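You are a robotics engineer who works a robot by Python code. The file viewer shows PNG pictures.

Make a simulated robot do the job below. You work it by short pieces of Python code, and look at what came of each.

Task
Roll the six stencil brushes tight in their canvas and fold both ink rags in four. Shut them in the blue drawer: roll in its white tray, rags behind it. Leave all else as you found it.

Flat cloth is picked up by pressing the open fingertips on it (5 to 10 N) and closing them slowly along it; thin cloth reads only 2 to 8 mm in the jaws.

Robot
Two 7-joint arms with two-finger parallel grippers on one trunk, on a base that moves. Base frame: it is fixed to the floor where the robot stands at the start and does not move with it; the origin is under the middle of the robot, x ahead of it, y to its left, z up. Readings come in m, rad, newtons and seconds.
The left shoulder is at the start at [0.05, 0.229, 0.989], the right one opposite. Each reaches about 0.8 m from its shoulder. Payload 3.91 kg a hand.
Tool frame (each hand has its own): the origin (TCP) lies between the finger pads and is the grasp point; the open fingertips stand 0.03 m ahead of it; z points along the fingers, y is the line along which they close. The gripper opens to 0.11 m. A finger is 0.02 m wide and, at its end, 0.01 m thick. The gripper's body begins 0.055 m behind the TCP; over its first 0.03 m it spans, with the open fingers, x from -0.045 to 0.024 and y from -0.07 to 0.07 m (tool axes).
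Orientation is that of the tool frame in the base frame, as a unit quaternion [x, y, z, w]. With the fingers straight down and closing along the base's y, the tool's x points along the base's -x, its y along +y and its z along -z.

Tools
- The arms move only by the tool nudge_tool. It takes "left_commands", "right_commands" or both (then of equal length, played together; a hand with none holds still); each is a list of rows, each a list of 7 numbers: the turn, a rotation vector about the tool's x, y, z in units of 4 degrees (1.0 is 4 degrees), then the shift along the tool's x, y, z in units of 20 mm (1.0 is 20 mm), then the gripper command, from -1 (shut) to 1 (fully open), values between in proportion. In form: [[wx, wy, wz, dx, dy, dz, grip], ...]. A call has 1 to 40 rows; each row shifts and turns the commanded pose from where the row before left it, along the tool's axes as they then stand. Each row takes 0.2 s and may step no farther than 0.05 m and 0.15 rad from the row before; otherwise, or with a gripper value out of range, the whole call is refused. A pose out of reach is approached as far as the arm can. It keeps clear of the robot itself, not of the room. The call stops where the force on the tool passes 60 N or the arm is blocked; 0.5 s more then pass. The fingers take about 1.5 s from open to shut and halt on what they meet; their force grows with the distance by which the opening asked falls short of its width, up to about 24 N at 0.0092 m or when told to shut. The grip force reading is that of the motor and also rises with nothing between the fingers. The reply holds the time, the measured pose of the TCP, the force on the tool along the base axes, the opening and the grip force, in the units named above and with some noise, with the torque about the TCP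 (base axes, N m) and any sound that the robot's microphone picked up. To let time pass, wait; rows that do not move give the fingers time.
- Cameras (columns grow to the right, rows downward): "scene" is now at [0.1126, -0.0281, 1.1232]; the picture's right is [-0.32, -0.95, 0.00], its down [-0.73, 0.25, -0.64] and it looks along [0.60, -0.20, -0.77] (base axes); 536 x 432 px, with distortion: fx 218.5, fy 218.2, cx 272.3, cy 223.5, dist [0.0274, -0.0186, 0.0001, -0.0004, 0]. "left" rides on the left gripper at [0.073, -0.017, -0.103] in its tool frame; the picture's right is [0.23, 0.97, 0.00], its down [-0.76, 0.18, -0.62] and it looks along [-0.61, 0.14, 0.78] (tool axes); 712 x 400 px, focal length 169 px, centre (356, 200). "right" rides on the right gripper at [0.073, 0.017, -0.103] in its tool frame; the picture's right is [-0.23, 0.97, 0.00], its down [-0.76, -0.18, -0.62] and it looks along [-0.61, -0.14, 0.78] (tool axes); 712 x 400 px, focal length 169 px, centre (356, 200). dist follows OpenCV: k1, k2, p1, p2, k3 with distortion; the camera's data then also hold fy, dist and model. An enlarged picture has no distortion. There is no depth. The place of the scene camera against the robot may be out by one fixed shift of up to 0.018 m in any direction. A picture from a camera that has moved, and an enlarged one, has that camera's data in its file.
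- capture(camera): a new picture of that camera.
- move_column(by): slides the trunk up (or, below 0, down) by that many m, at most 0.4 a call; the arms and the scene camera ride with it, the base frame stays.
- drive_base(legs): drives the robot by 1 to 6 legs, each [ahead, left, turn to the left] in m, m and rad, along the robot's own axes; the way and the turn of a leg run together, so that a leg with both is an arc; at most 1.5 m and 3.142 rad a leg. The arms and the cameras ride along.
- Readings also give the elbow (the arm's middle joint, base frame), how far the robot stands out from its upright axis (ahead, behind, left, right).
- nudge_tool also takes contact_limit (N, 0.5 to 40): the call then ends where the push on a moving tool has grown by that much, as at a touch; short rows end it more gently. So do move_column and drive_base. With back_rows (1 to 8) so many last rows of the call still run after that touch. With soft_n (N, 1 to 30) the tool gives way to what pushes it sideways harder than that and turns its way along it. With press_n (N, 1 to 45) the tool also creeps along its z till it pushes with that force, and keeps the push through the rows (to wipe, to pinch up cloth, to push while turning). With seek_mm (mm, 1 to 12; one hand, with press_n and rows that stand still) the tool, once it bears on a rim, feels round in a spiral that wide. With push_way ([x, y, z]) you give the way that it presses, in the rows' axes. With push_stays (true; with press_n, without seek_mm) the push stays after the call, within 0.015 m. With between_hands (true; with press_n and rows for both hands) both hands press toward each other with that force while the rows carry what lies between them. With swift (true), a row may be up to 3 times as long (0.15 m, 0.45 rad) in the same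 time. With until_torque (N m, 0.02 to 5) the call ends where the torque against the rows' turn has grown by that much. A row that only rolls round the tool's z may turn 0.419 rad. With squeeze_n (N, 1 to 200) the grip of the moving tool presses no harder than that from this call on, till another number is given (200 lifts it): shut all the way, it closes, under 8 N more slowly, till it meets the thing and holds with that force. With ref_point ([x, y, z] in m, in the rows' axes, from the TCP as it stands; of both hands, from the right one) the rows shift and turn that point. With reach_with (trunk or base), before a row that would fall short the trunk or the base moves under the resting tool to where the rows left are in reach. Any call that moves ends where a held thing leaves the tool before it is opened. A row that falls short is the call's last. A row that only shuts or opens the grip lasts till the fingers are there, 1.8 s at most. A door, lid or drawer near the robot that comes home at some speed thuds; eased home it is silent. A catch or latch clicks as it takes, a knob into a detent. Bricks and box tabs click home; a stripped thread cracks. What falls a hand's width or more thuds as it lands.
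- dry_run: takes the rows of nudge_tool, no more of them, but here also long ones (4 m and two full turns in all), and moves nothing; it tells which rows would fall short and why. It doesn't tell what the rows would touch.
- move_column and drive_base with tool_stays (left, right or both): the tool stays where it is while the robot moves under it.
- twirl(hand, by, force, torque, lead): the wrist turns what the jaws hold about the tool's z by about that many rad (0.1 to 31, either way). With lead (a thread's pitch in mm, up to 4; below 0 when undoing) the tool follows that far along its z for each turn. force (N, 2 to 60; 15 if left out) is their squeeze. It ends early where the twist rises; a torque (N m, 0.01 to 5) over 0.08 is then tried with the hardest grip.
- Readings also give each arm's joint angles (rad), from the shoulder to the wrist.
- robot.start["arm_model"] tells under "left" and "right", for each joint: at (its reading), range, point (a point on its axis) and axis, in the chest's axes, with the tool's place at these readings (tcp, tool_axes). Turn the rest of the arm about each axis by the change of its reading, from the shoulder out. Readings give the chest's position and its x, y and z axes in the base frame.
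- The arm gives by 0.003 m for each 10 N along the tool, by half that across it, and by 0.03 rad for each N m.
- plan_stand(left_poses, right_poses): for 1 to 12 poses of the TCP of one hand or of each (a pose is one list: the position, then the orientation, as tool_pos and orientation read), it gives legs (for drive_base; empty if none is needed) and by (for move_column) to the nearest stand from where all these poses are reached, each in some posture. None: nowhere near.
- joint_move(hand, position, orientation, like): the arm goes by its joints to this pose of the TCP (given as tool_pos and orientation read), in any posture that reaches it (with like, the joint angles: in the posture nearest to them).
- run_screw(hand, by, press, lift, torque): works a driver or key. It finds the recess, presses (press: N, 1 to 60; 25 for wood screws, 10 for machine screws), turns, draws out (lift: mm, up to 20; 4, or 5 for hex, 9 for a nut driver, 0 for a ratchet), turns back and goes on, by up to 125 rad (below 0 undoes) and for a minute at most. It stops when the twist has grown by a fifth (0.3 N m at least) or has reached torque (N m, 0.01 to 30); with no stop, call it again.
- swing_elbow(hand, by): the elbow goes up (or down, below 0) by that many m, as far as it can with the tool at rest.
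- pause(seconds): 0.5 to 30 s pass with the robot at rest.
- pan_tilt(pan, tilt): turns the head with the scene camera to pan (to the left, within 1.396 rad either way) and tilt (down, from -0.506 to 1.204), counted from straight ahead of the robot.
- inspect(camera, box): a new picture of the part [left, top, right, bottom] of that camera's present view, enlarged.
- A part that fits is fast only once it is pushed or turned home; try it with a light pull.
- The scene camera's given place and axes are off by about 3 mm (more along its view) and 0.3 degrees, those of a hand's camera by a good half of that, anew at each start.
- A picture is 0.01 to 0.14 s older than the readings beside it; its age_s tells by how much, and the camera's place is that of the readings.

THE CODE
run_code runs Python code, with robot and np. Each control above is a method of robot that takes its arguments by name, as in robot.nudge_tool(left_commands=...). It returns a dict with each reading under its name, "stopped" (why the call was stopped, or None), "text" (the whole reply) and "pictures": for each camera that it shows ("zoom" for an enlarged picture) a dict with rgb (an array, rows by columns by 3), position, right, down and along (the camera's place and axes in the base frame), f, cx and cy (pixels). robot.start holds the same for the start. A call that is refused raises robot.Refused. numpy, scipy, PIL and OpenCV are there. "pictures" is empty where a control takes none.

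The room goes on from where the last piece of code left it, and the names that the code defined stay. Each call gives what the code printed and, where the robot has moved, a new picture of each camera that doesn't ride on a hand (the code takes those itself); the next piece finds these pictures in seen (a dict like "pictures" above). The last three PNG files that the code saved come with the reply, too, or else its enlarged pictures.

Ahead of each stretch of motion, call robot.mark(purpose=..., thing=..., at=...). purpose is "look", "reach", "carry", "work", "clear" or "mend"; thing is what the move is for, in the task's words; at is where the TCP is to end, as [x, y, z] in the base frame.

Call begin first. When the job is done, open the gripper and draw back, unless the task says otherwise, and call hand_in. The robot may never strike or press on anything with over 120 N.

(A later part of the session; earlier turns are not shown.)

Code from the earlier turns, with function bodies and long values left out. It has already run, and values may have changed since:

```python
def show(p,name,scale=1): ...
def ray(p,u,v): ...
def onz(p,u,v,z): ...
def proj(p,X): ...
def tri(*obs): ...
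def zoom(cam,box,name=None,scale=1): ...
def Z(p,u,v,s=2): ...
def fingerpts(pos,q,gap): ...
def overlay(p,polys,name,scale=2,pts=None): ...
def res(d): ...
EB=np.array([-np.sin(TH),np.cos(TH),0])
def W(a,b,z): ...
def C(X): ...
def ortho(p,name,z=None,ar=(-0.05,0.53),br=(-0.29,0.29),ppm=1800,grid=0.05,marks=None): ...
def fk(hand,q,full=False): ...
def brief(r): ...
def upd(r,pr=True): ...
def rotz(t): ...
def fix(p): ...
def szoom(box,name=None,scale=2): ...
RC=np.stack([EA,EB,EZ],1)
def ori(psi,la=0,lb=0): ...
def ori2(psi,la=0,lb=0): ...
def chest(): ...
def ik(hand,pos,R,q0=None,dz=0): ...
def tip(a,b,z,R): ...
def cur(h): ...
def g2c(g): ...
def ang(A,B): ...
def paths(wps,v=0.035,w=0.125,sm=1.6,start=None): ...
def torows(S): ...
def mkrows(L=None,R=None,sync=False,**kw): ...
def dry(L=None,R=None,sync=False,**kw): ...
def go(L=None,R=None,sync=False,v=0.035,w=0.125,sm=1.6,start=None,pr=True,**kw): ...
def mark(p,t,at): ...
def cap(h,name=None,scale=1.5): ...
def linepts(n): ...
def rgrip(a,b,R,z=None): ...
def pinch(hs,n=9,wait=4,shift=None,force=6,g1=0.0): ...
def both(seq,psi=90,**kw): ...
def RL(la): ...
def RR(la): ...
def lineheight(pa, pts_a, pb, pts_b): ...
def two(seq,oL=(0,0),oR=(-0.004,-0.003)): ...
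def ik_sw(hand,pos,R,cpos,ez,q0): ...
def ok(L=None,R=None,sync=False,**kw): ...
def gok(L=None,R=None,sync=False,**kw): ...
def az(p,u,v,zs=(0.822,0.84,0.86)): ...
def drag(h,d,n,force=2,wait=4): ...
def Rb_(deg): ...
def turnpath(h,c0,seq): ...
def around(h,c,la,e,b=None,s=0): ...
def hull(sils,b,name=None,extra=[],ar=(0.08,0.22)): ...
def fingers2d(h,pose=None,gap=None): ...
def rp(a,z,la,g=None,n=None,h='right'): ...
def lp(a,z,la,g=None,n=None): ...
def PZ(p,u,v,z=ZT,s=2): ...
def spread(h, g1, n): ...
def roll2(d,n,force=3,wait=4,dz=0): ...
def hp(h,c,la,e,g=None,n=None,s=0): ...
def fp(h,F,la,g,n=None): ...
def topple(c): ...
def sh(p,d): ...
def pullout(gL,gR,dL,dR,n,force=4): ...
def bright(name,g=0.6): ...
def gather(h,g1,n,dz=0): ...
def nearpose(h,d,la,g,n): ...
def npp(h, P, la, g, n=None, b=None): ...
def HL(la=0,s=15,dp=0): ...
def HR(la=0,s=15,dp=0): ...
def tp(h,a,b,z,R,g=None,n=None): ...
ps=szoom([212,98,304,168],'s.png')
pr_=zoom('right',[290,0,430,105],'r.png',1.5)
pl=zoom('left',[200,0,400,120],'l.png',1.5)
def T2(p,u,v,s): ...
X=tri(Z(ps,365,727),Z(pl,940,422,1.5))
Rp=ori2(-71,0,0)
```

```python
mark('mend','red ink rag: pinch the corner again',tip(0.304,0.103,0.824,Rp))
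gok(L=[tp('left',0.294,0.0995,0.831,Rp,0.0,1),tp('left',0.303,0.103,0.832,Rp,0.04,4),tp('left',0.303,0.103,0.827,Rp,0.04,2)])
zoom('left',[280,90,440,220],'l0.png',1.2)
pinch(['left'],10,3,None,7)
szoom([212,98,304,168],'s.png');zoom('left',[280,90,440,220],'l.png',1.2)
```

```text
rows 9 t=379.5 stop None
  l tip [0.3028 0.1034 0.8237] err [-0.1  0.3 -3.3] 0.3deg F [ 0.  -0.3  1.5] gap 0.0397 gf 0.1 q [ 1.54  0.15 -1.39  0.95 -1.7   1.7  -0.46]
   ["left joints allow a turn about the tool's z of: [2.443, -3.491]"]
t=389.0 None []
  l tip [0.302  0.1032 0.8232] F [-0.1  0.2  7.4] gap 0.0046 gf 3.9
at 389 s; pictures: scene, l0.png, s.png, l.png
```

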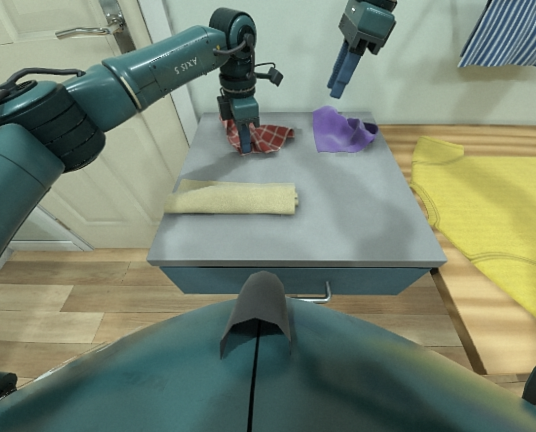

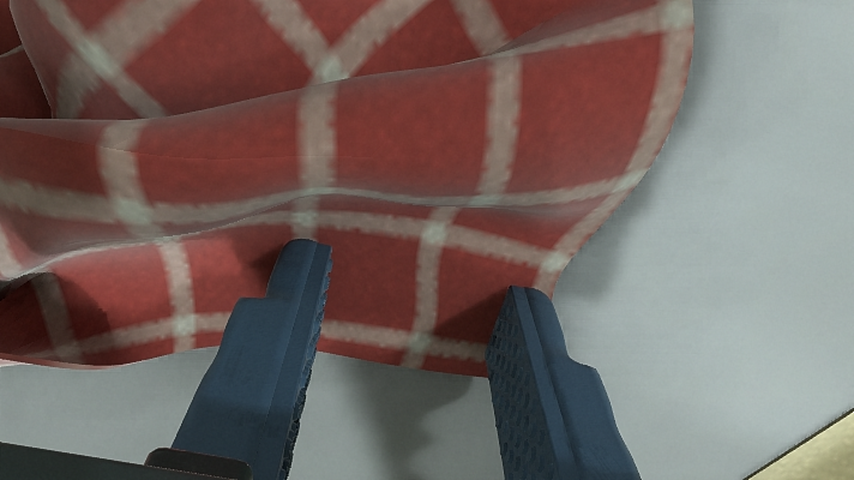

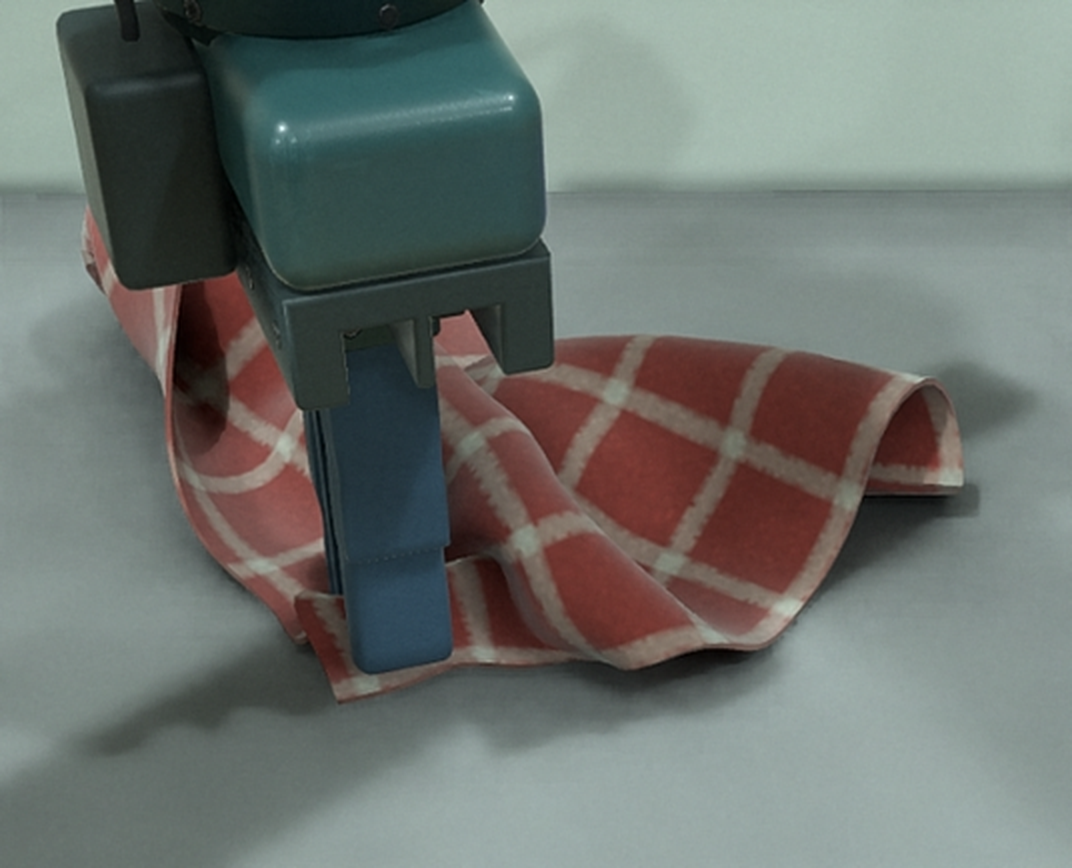

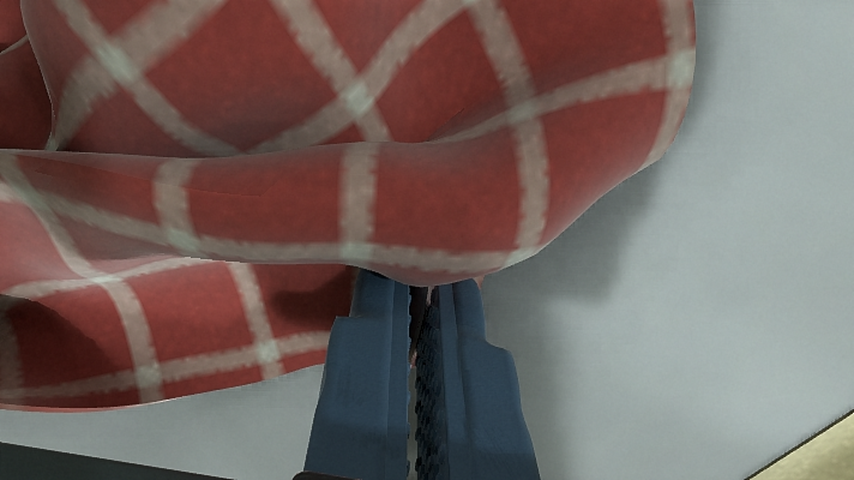

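```python
Rv=ori2(-90,0,5)
mark('work','red ink rag: lift it to let it fall open',tip(0.30,0.13,1.11,Rv))
gok(L=[tp('left',0.302,0.103,0.824,Rp,0.0,2),tp('left',0.304,0.105,0.87,Rp,0.0,3),tp('left',0.31,0.12,1.0,ori2(-82,-3,3),0.0,5),tp('left',0.305,0.13,1.115,ori2(-90,-8,5),0.0,5)])
szoom([170,0,370,190],'s.png');cap('left','l.png',2);cap('right','r.png',2)
```

```text
rows 17 t=392.9 stop None
  l tip [0.3065 0.1296 1.1124] err [ 1.5 -0.5 -2.6] 0.2deg F [ 0.1 -0.2  0. ] gap 0.0025 gf 23.6 q [ 2.08 -0.06 -1.29  0.31 -1.62  1.97 -1.15]
   ["left joints allow a turn about the tool's z of: [1.745, -4.189]"]
at 394 s; pictures: scene, s.png, l.png, r.png
```

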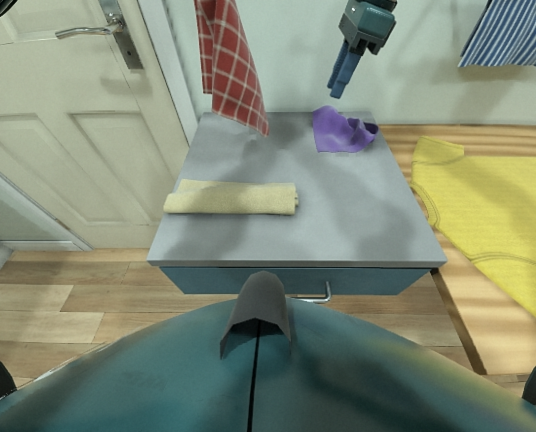

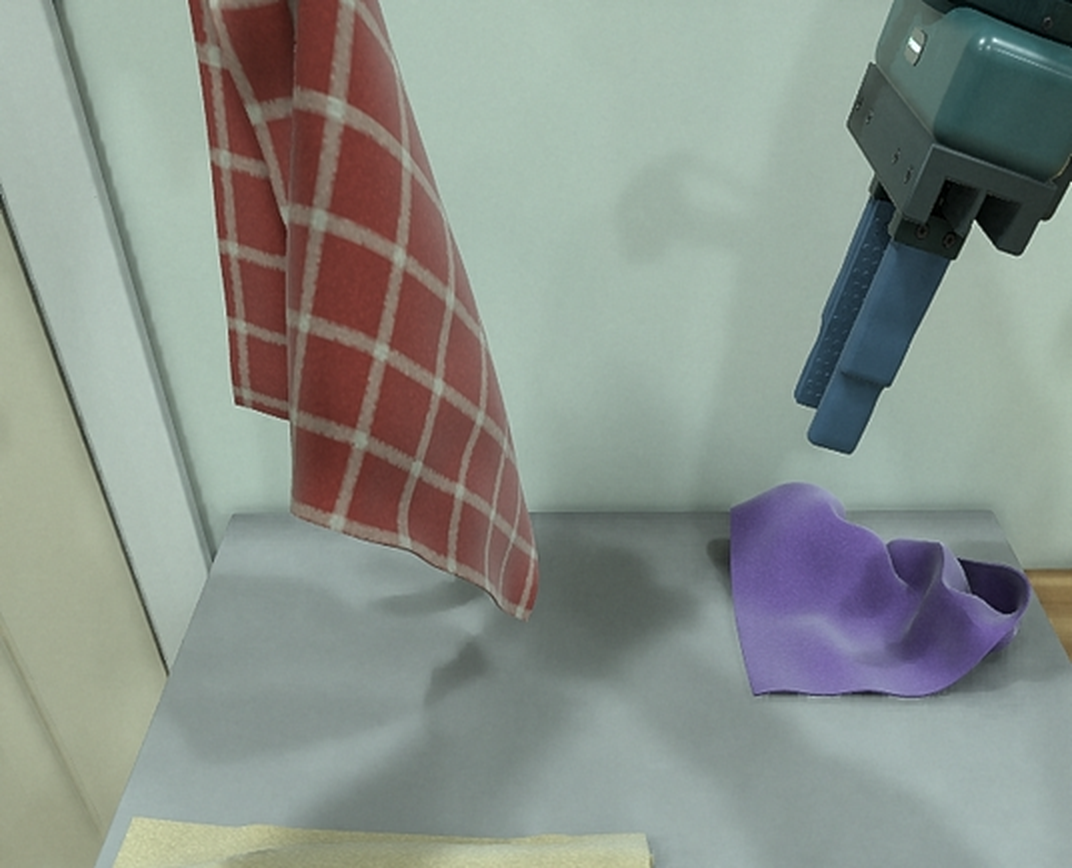

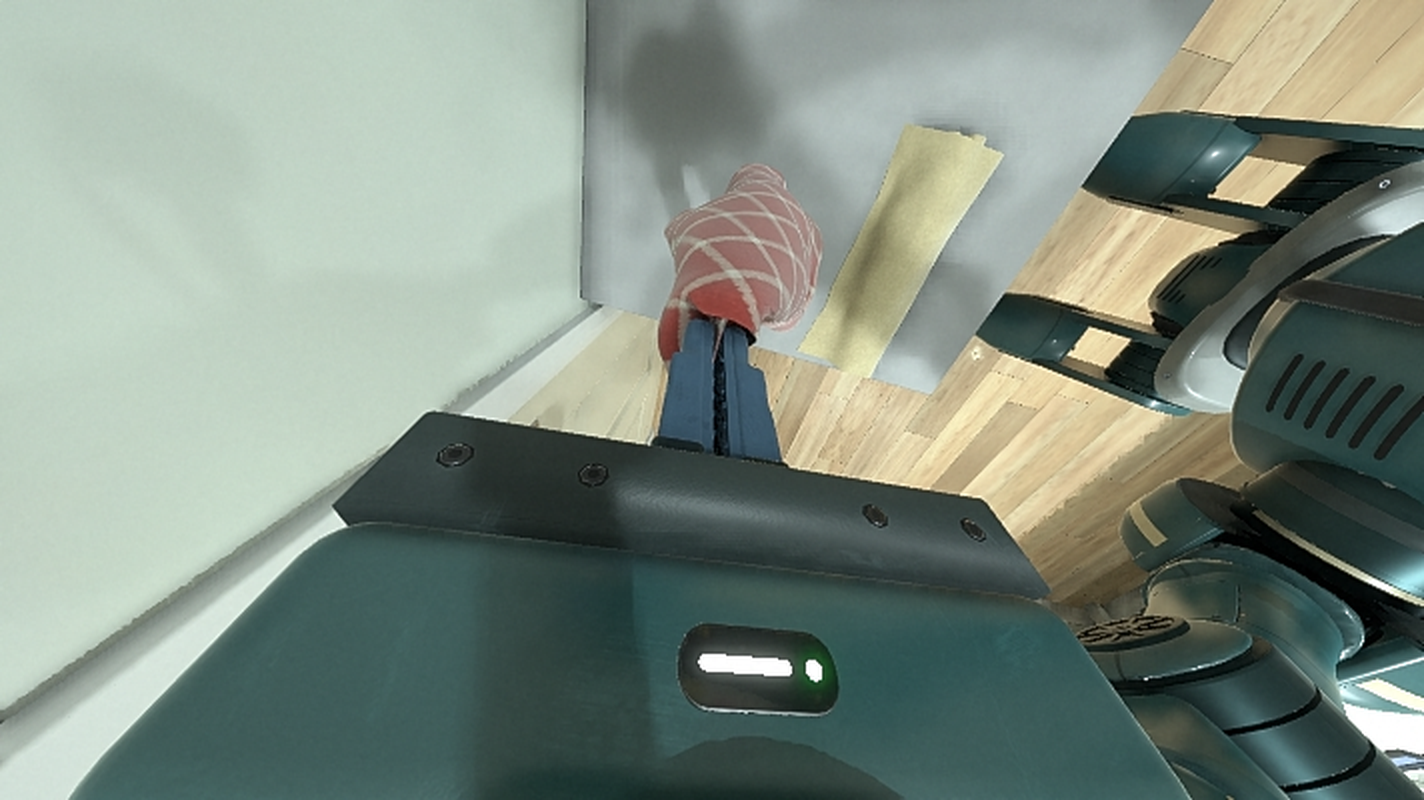

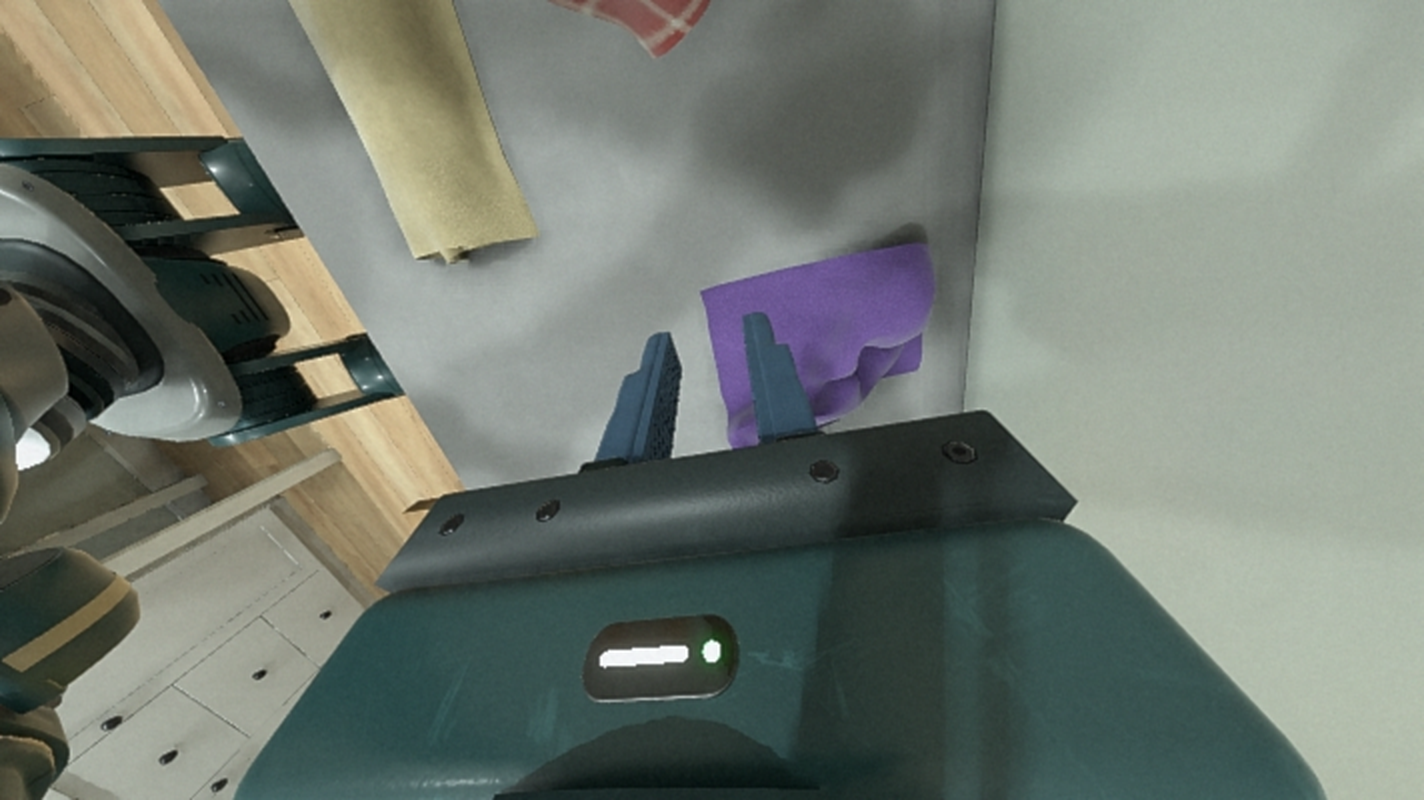

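```python
def aim(phi,e):
    f,e=np.radians(phi),np.radians(e)
    z=np.array([np.cos(e)*np.cos(f),np.cos(e)*np.sin(f),-np.sin(e)])
    x=np.array([np.sin(e)*np.cos(f),np.sin(e)*np.sin(f),np.cos(e)])
    return RC@np.column_stack([x,np.cross(z,x),z])
print(np.abs(aim(90,65)-RR(0)).max(),np.abs(aim(-90,65)-RL(0)).max())
Lw=[tp('left',0.30,0.135,1.115,ori2(-30,-8,5),0.0),tp('left',0.29,0.14,1.12,ori2(30,-8,5),0.0),tp('left',0.285,0.14,1.125,ori2(80,-8,5),0.0)]
Rw=[tp('right',0.28,-0.07,0.95,aim(85,60),0.035),tp('right',0.26,-0.05,0.945,aim(78,42),0.04),tp('right',0.245,-0.02,0.94,aim(70,25),0.04)]
mark('reach','red ink rag: second corner',tip(0.245,-0.02,0.94,aim(70,25)))
gok(L=Lw,R=Rw,sync=True)
szoom([150,0,350,190],'s.png');cap('left','l.png',2);cap('right','r.png',2)
```

```text
1.1102230246251565e-16 1.1102230246251565e-16
rows 26 t=399.7 stop None
  l tip [0.2855 0.14   1.1247] err [ 0.6  0.1 -0.3] 0.4deg F [-0.1 -0.  -0.2] gap 0.0025 gf 24.0 q [ 2.07  0.08 -1.27  0.57 -1.56  2.01  1.96]
  r tip [ 0.242  -0.0205  0.9369] err [-0.1 -0.6  0.3] 0.3deg F [-0.9 -0.  -0.1] gap 0.0384 gf 0.0 q [ 1.75  0.93 -1.77  1.82 -0.77  0.49 -0.8 ]
   ["left joints allow a turn about the tool's z of: [4.887, -1.047]", "right joints allow a turn about the tool's z of: [4.887, -2.443]"]
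at 401 s; pictures: scene, s.png, l.png, r.png
```

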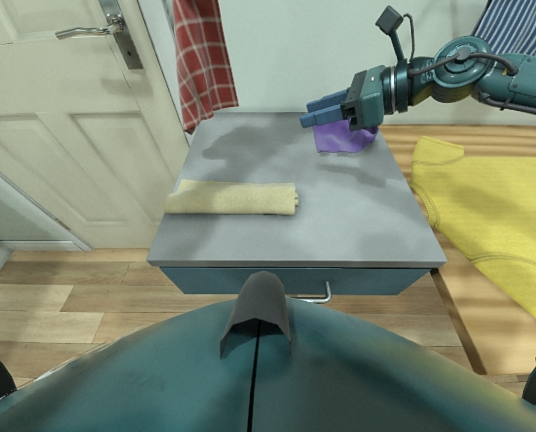

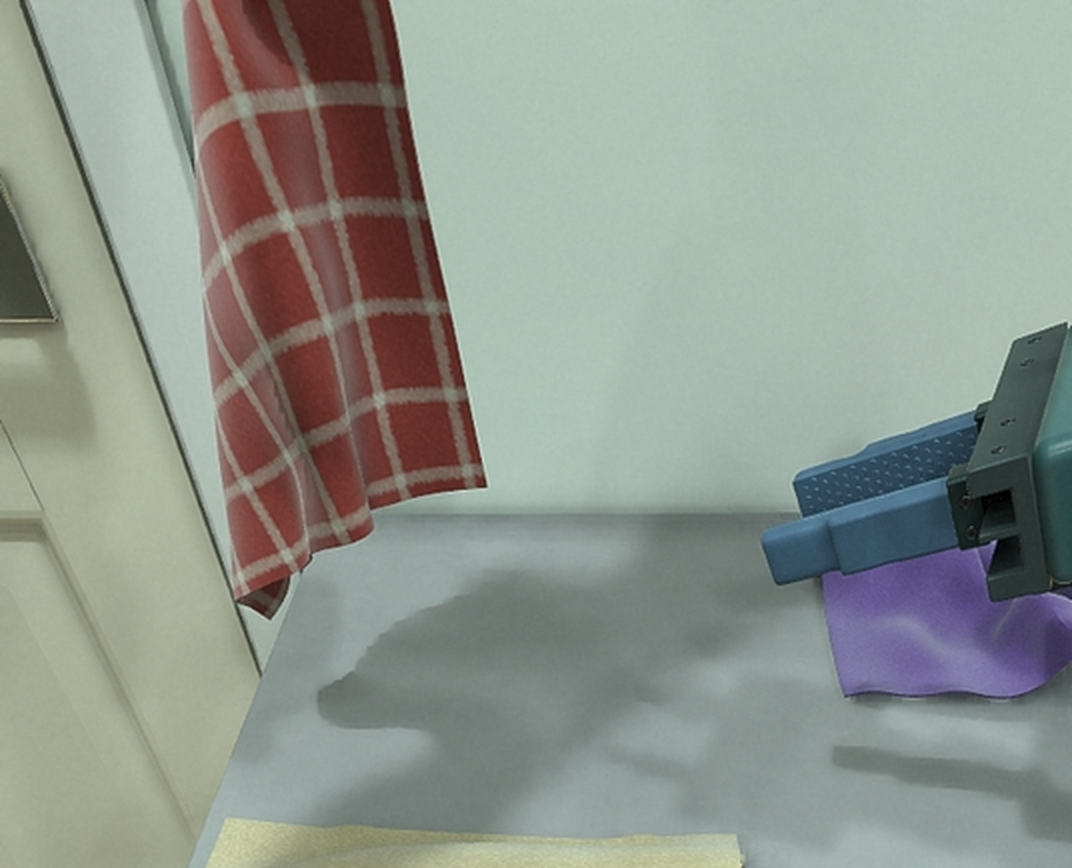

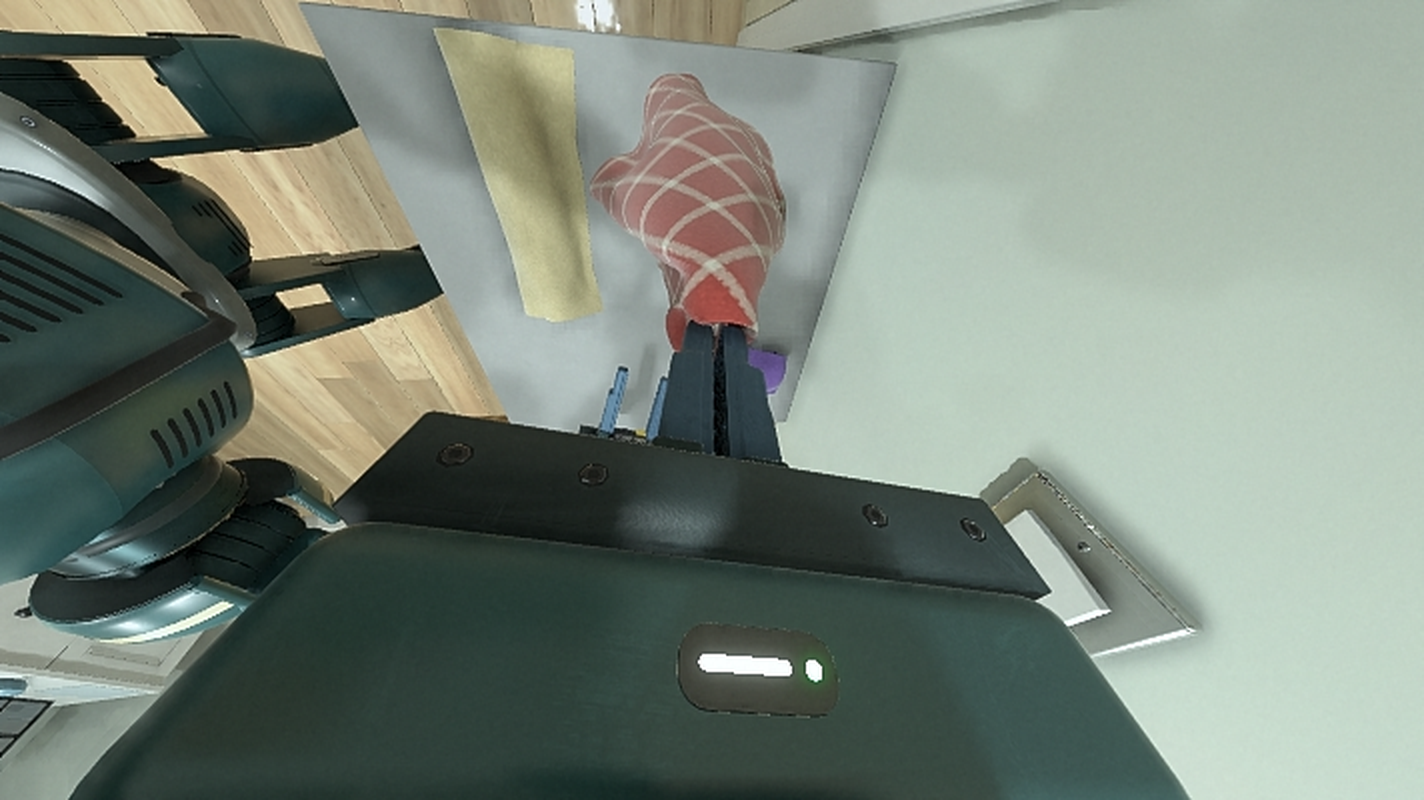

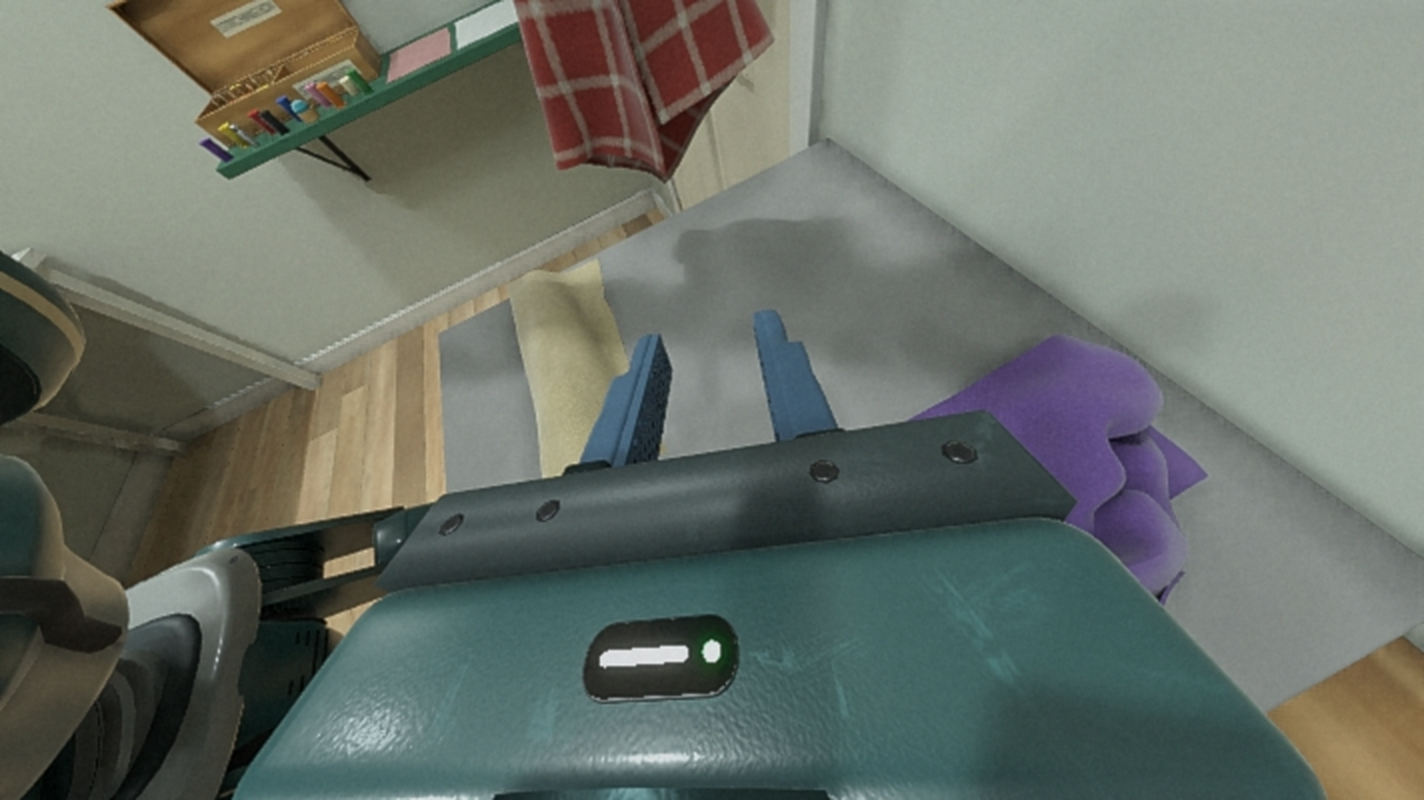

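```python
ps=szoom([172,40,262,140],'s.png')
pr_=zoom('right',[245,0,405,100],'r.png',1.5);bright('r.png',0.75)
```

```text
at 401 s; pictures: s.png, r.png
```

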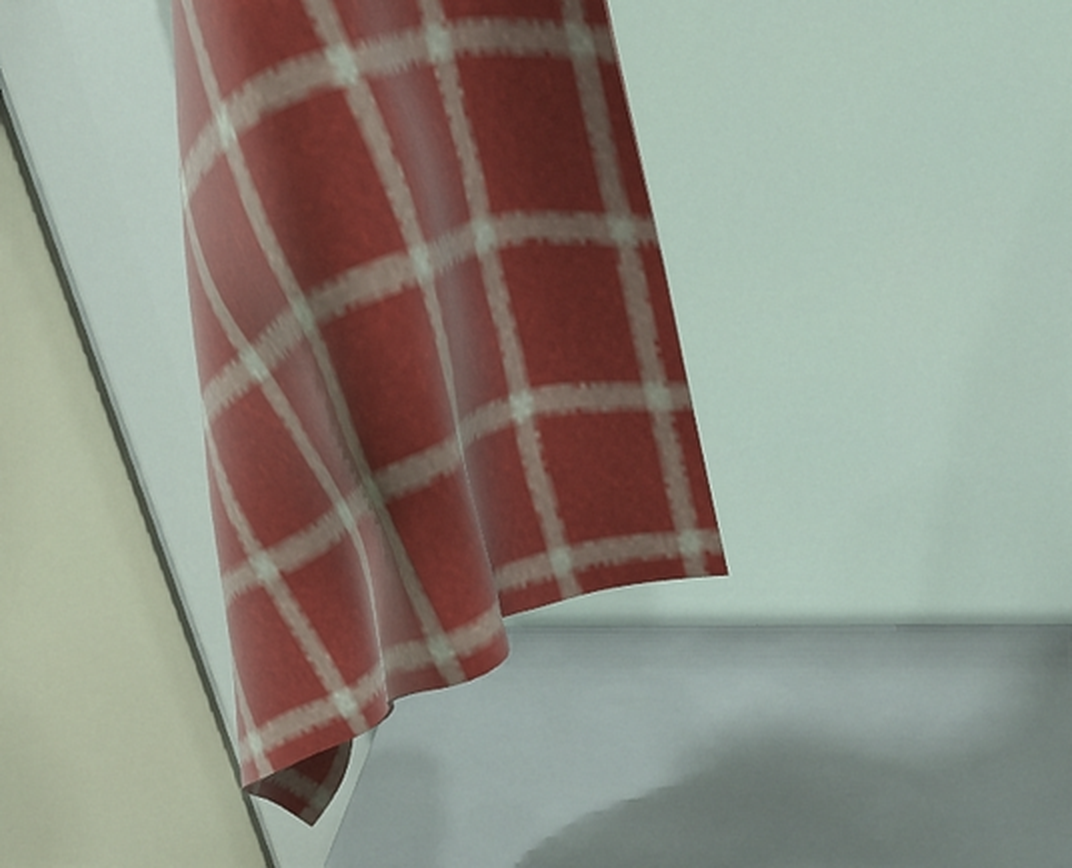

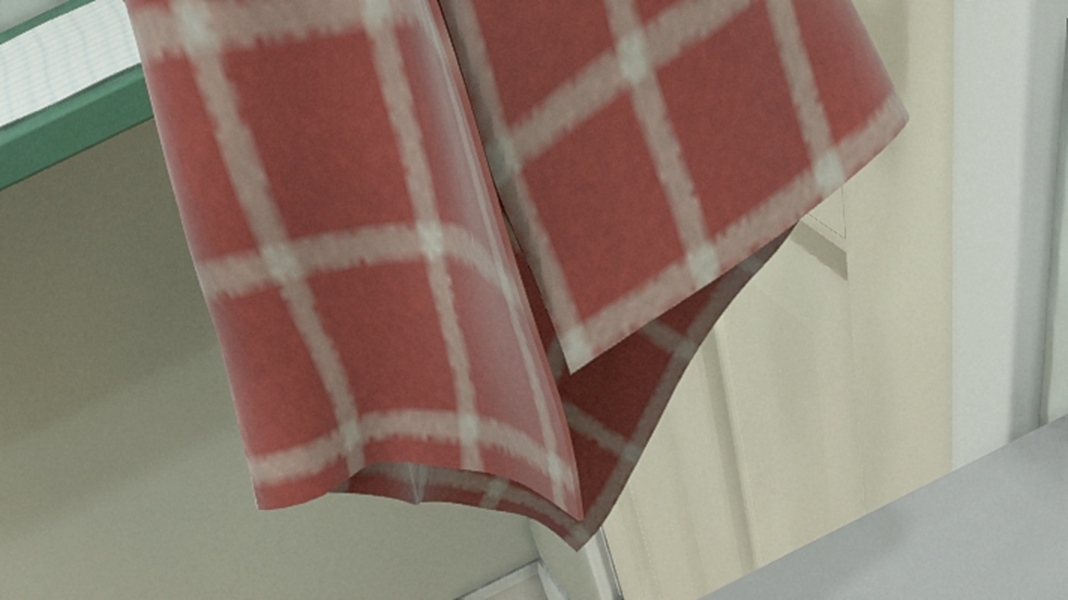

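```python
for nm,a,b in [('C4',(728,574),(582,518)),('g1',(690,545),(556,468)),('g2',(562,562),(470,428)),('g3',(657,398),(508,290)),('g4',(522,407),(432,238)),('C3',(312,826),(578,551))]:
    X=tri(Z(ps,*a),Z(pr_,*b,1.5));print(nm,C(X[0]).round(3),np.round(X[1],4))
print('cam',C(np.array(pr_['position'])))
for nm,uv in [('C2',(570,372)),('h1',(704,265)),('h2',(828,172)),('v1',(503,160)),('hv',(634,56))]:
    print(nm,[PZ(pr_,*uv,z,1.5).round(3).tolist() for z in (0.92,0.93,0.94,0.96)])
```

```text
C4 [0.271 0.102 0.943] [0.0021 0.0021]
g1 [0.27  0.11  0.949] [0.0022 0.0022]
g2 [0.261 0.136 0.95 ] [0.0024 0.0024]
g3 [0.273 0.113 0.977] [0.0017 0.0017]
g4 [0.267 0.14  0.978] [0.0026 0.0026]
C3 [0.29  0.22  0.871] [0.0028 0.0028]
cam [ 0.227  -0.1102  1.0586]
C2 [[0.304, 0.215, 0.92], [0.298, 0.191, 0.93], [0.293, 0.168, 0.94], [0.282, 0.121, 0.96]]
h1 [[0.355, 0.234, 0.92], [0.345, 0.209, 0.93], [0.336, 0.185, 0.94], [0.318, 0.135, 0.96]]
h2 [[0.403, 0.25, 0.92], [0.391, 0.224, 0.93], [0.378, 0.198, 0.94], [0.352, 0.146, 0.96]]
v1 [[0.338, 0.366, 0.92], [0.33, 0.331, 0.93], [0.322, 0.297, 0.94], [0.306, 0.228, 0.96]]
hv [[0.402, 0.397, 0.92], [0.39, 0.36, 0.93], [0.377, 0.324, 0.94], [0.352, 0.251, 0.96]]
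at 401 s; pictures: none, as the robot has not moved
```

```python
Rg=aim(102,6)
T4=np.array([0.2675,0.120,0.958])
zc=RC.T@Rg[:,2]
mark('reach','red ink rag: second corner',tip(*T4,Rg))
gok(R=[tp('right',0.27,0.03,0.955,aim(92,12),0.028),tp('right',*(T4-zc*0.04),Rg,0.024,3)])
ps=szoom([190,50,290,140],'s.png')
pr_=zoom('right',[270,70,440,190],'r.png',1.5);bright('r.png',0.75)
```

```text
rows 9 t=403.1 stop None
  r tip [0.2727 0.0817 0.9576] err [ 0.   0.7 -1. ] 0.3deg F [-0.9 -0.2 -0.1] gap 0.0233 gf 0.1 q [ 1.39  0.38 -1.33  1.01 -0.37  1.19 -1.47]
   ["right joints allow a turn about the tool's z of: [4.887, -1.745]"]
at 403 s; pictures: scene, s.png, r.png
```

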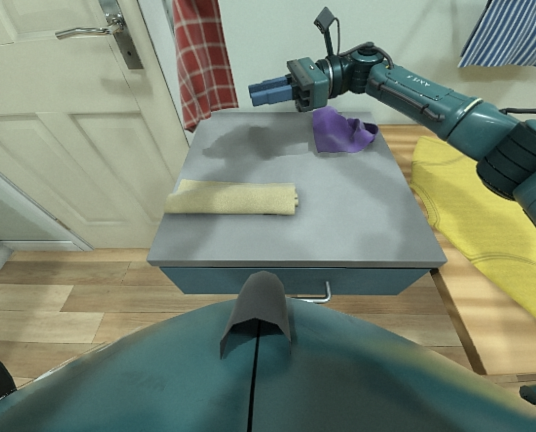

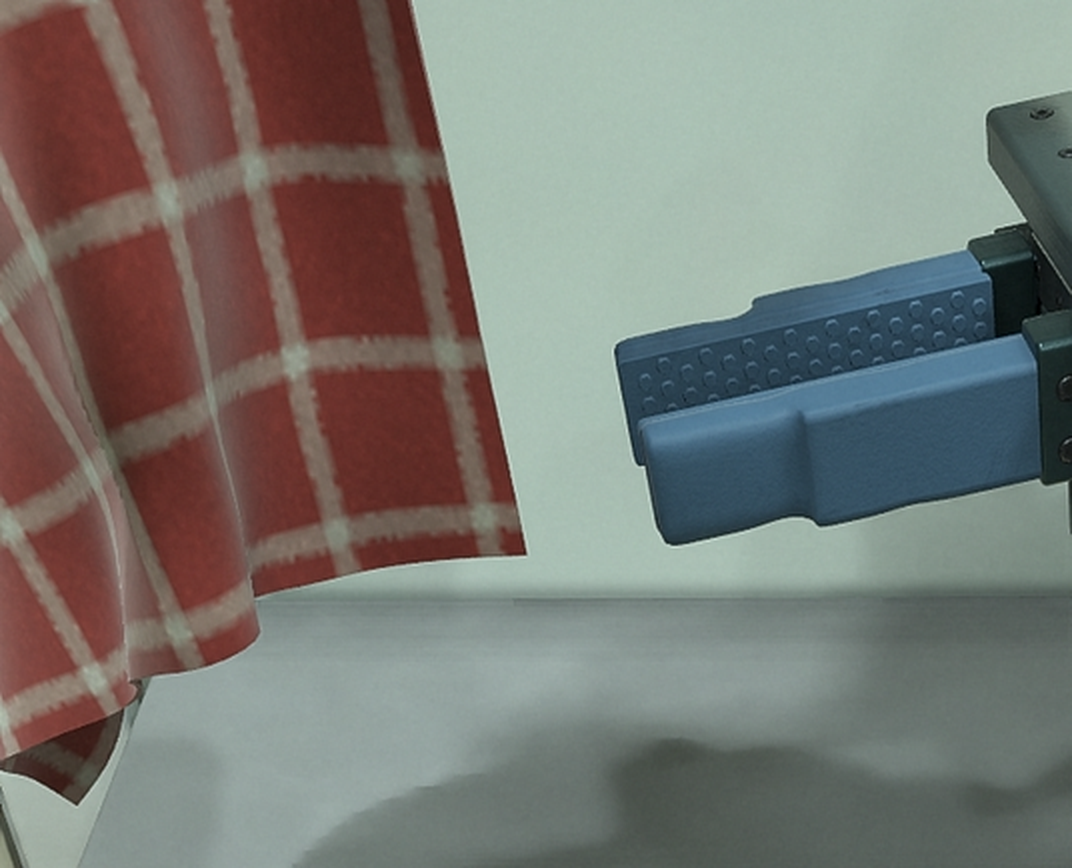

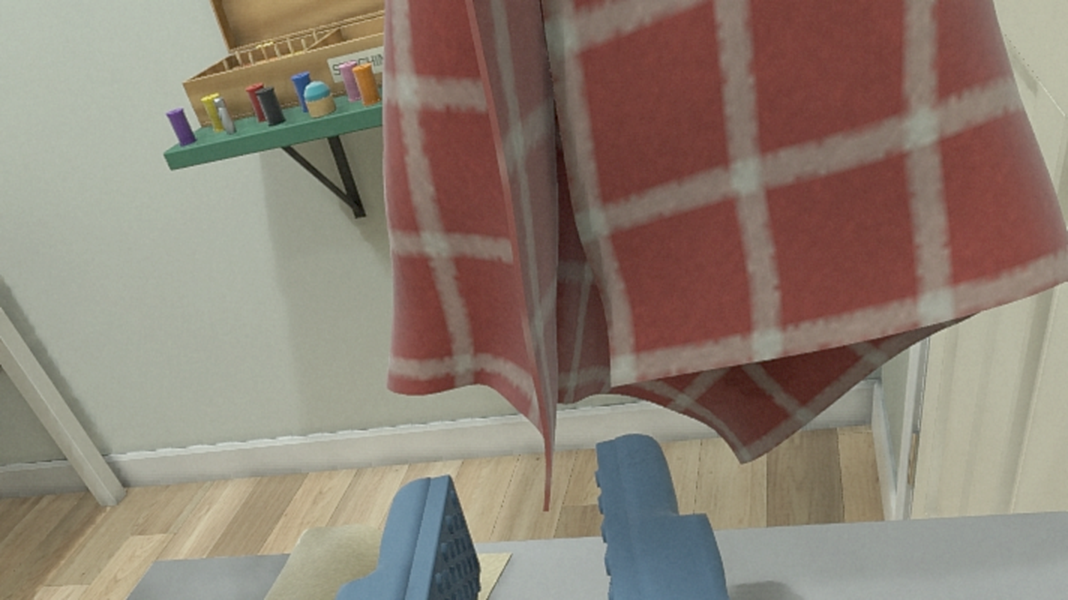

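```python
gok(R=[tp('right',*(T4+[0,0,-0.001]),Rg,0.02,3),tp('right',*(T4+[0,0,-0.001]),Rg,0.0,4)])
print('len',np.linalg.norm(C(cur('left')[0]+cur('left')[1][:,2]*0.03)-C(cur('right')[0]+cur('right')[1][:,2]*0.03)))
Lw=[];Rw=[]
for t in (0.25,0.5,0.75,1.0):
    Lp=np.array([0.285,0.14,1.125])*(1-t)+np.array([0.305,0.17,1.075])*t
    an=np.radians(7+83*t);ln=0.166+0.004*t
    Rp_=Lp+np.array([-0.018*(1-t),-np.sin(an)*ln,-np.cos(an)*ln])
    Lw.append(tp('left',*Lp,ori2(80+40*t,-8,5),0.0,4))
    Rt=aim(102-12*t,6+74*t)
    from scipy.spatial.transform import Rotation as Ro
    Rt=Ro.from_rotvec(-EB*np.radians(8*t)).as_matrix()@Rt
    Rw.append(tp('right',*Rp_,Rt,0.0,4))
print((RC.T@Rt).round(2),(RC.T@HR(-8,10)).round(2))
mark('work','red ink rag: spread it between the hands',tip(0.305,0.0,1.075,Rt))
gok(L=Lw,R=Rw,sync=True)
szoom([160,0,360,190],'s.png');cap('left','l.png',2);cap('right','r.png',2)
```

```text
rows 9 t=406.3 stop None
  r tip [0.2644 0.1203 0.9533] err [-0.2  0.3 -0.2] 0.5deg F [-0.9 -0.2 -0.1] gap 0.0021 gf 23.7 q [ 1.4   0.33 -1.37  1.03 -0.36  1.09 -1.46]
   ["right joints allow a turn about the tool's z of: [5.061, -1.745]"]
len 0.17393242665066322
[[-0.02  0.99  0.14]
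 [ 0.98 -0.    0.17]
 [ 0.17  0.14 -0.98]] [[-0.02  0.99  0.14]
 [ 0.98 -0.    0.17]
 [ 0.17  0.14 -0.98]]
rows 18 t=410.3 stop None
  l tip [0.3047 0.1708 1.0753] err [-0.3  0.7  0.3] 0.3deg F [ 0.3 -0.3  0. ] gap 0.0025 gf 23.6 q [ 2.    0.22 -1.36  0.75 -1.5   1.91  2.68]
  r tip [ 0.3014 -0.0003  1.0724] err [-0.9 -0.2  0.8] 0.6deg F [-0.9  0.   0. ] gap 0.0021 gf 23.8 q [ 2.17  0.06 -1.87  0.68 -0.94  1.66 -0.95]
   ["left joints allow a turn about the tool's z of: [5.585, -0.349]", "right joints allow a turn about the tool's z of: [4.014, -2.094]"]
at 411 s; pictures: scene, s.png, l.png, r.png
```

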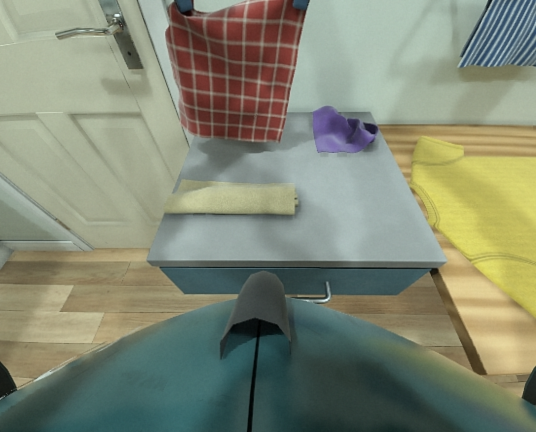

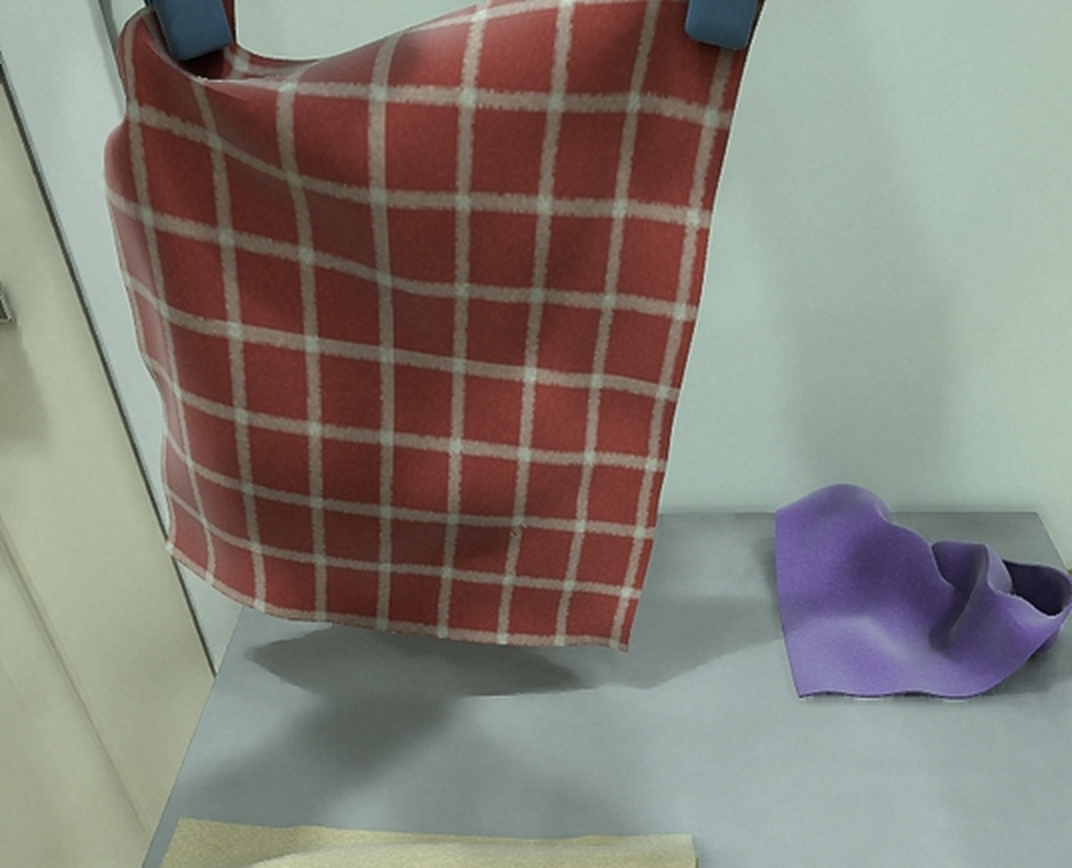

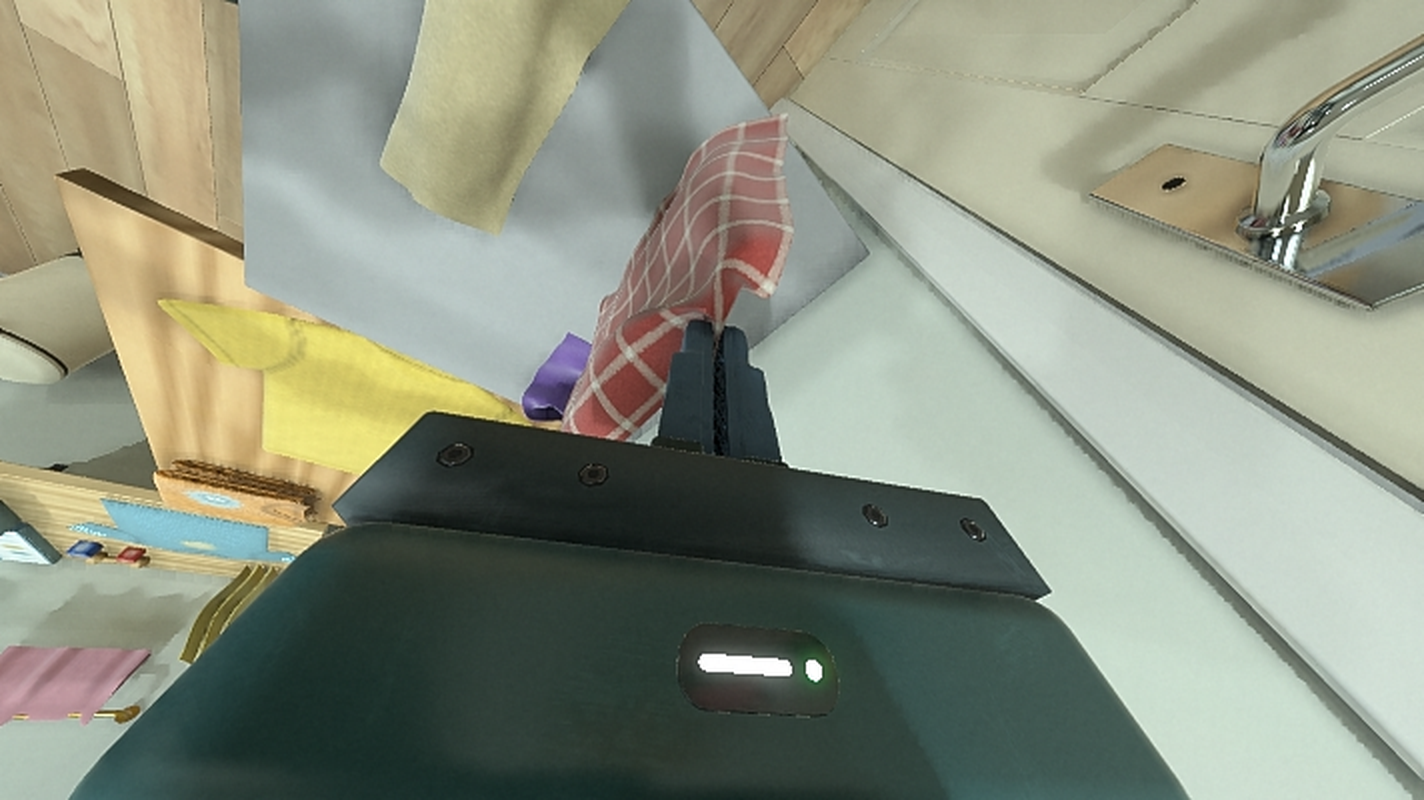

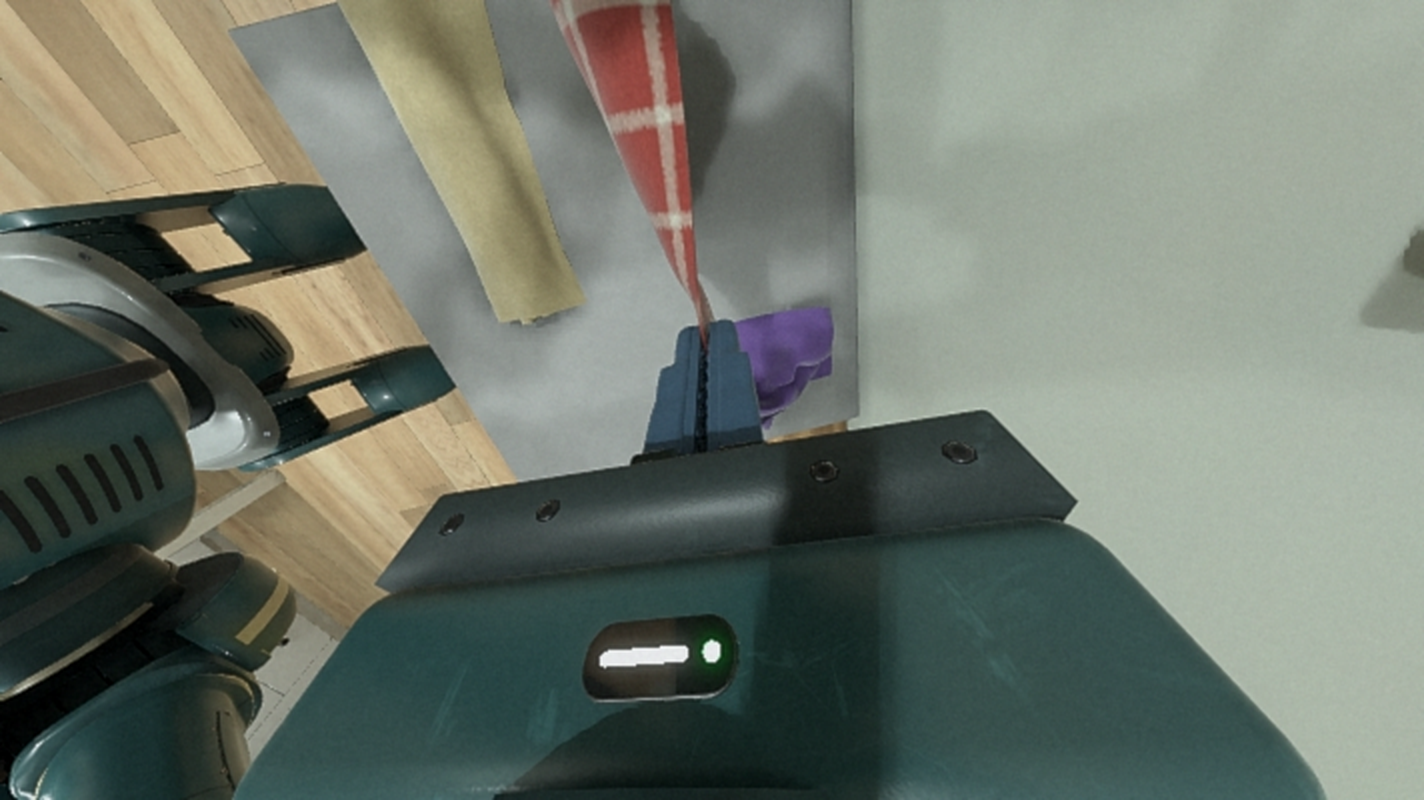

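```python
ps=szoom([160,0,360,190]);pl=cap('left')
def ona(p,u,v,a,s=2):
    A=PZ(p,u,v,0.8,s);B=PZ(p,u,v,0.9,s);t=(a-A[0])/(B[0]-A[0]);return A+t*(B-A)
print('BR',ona(ps,628,650,0.305).round(3),'mid',ona(ps,385,630,0.29).round(3))
X=tri(Z(ps,168,545),Z(pl,787,116));print('BL',C(X[0]).round(3),X[1])
mark('work','red ink rag: lay its lower half down',tip(0.222,0.085,0.925,HR()))
seq=[(0.335,1.052,120,-8,3),(0.325,1.028,118,-12,3),(0.29,0.992,112,-12,3),(0.255,0.957,106,-10,3),(0.225,0.927,100,-4,3)]
Lw=[tp('left',a,0.172,z-0.006,ori2(ps_,la,5),0.0,n) for a,z,ps_,la,n in seq]
Rw=[tp('right',a,-0.002,z,HR(la,10),0.0,n) for a,z,ps_,la,n in seq]
gok(L=Lw,R=Rw,sync=True)
RB=[170,70,340,200]
szoom(RB,'s.png');cap('left','l.png',2);cap('right','r.png',2)
```

```text
BR [0.305 0.019 0.842] mid [0.29  0.141 0.862]
BL [0.312 0.248 0.893] [0.0041, 0.0041]
rows 17 t=416.2 stop None
  l tip [0.2254 0.1716 0.9209] err [ 0.3 -0.3 -0.1] 0.3deg F [ 0.1 -0.9 -0.1] gap 0.0025 gf 24.4 q [ 1.71  0.58 -1.38  1.54 -1.47  1.72  2.73]
  r tip [ 0.2222 -0.001   0.9229] err [ 0.4  0.9 -0.6] 0.4deg F [-0.7  0.4 -0.1] gap 0.0021 gf 24.0 q [ 2.11  0.36 -1.96  1.47 -1.    1.28 -0.6 ]
   ["left joints allow a turn about the tool's z of: [5.585, -0.175]", "right joints allow a turn about the tool's z of: [4.014, -2.443]"]
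at 416 s; pictures: scene, s.png, l.png, r.png
```

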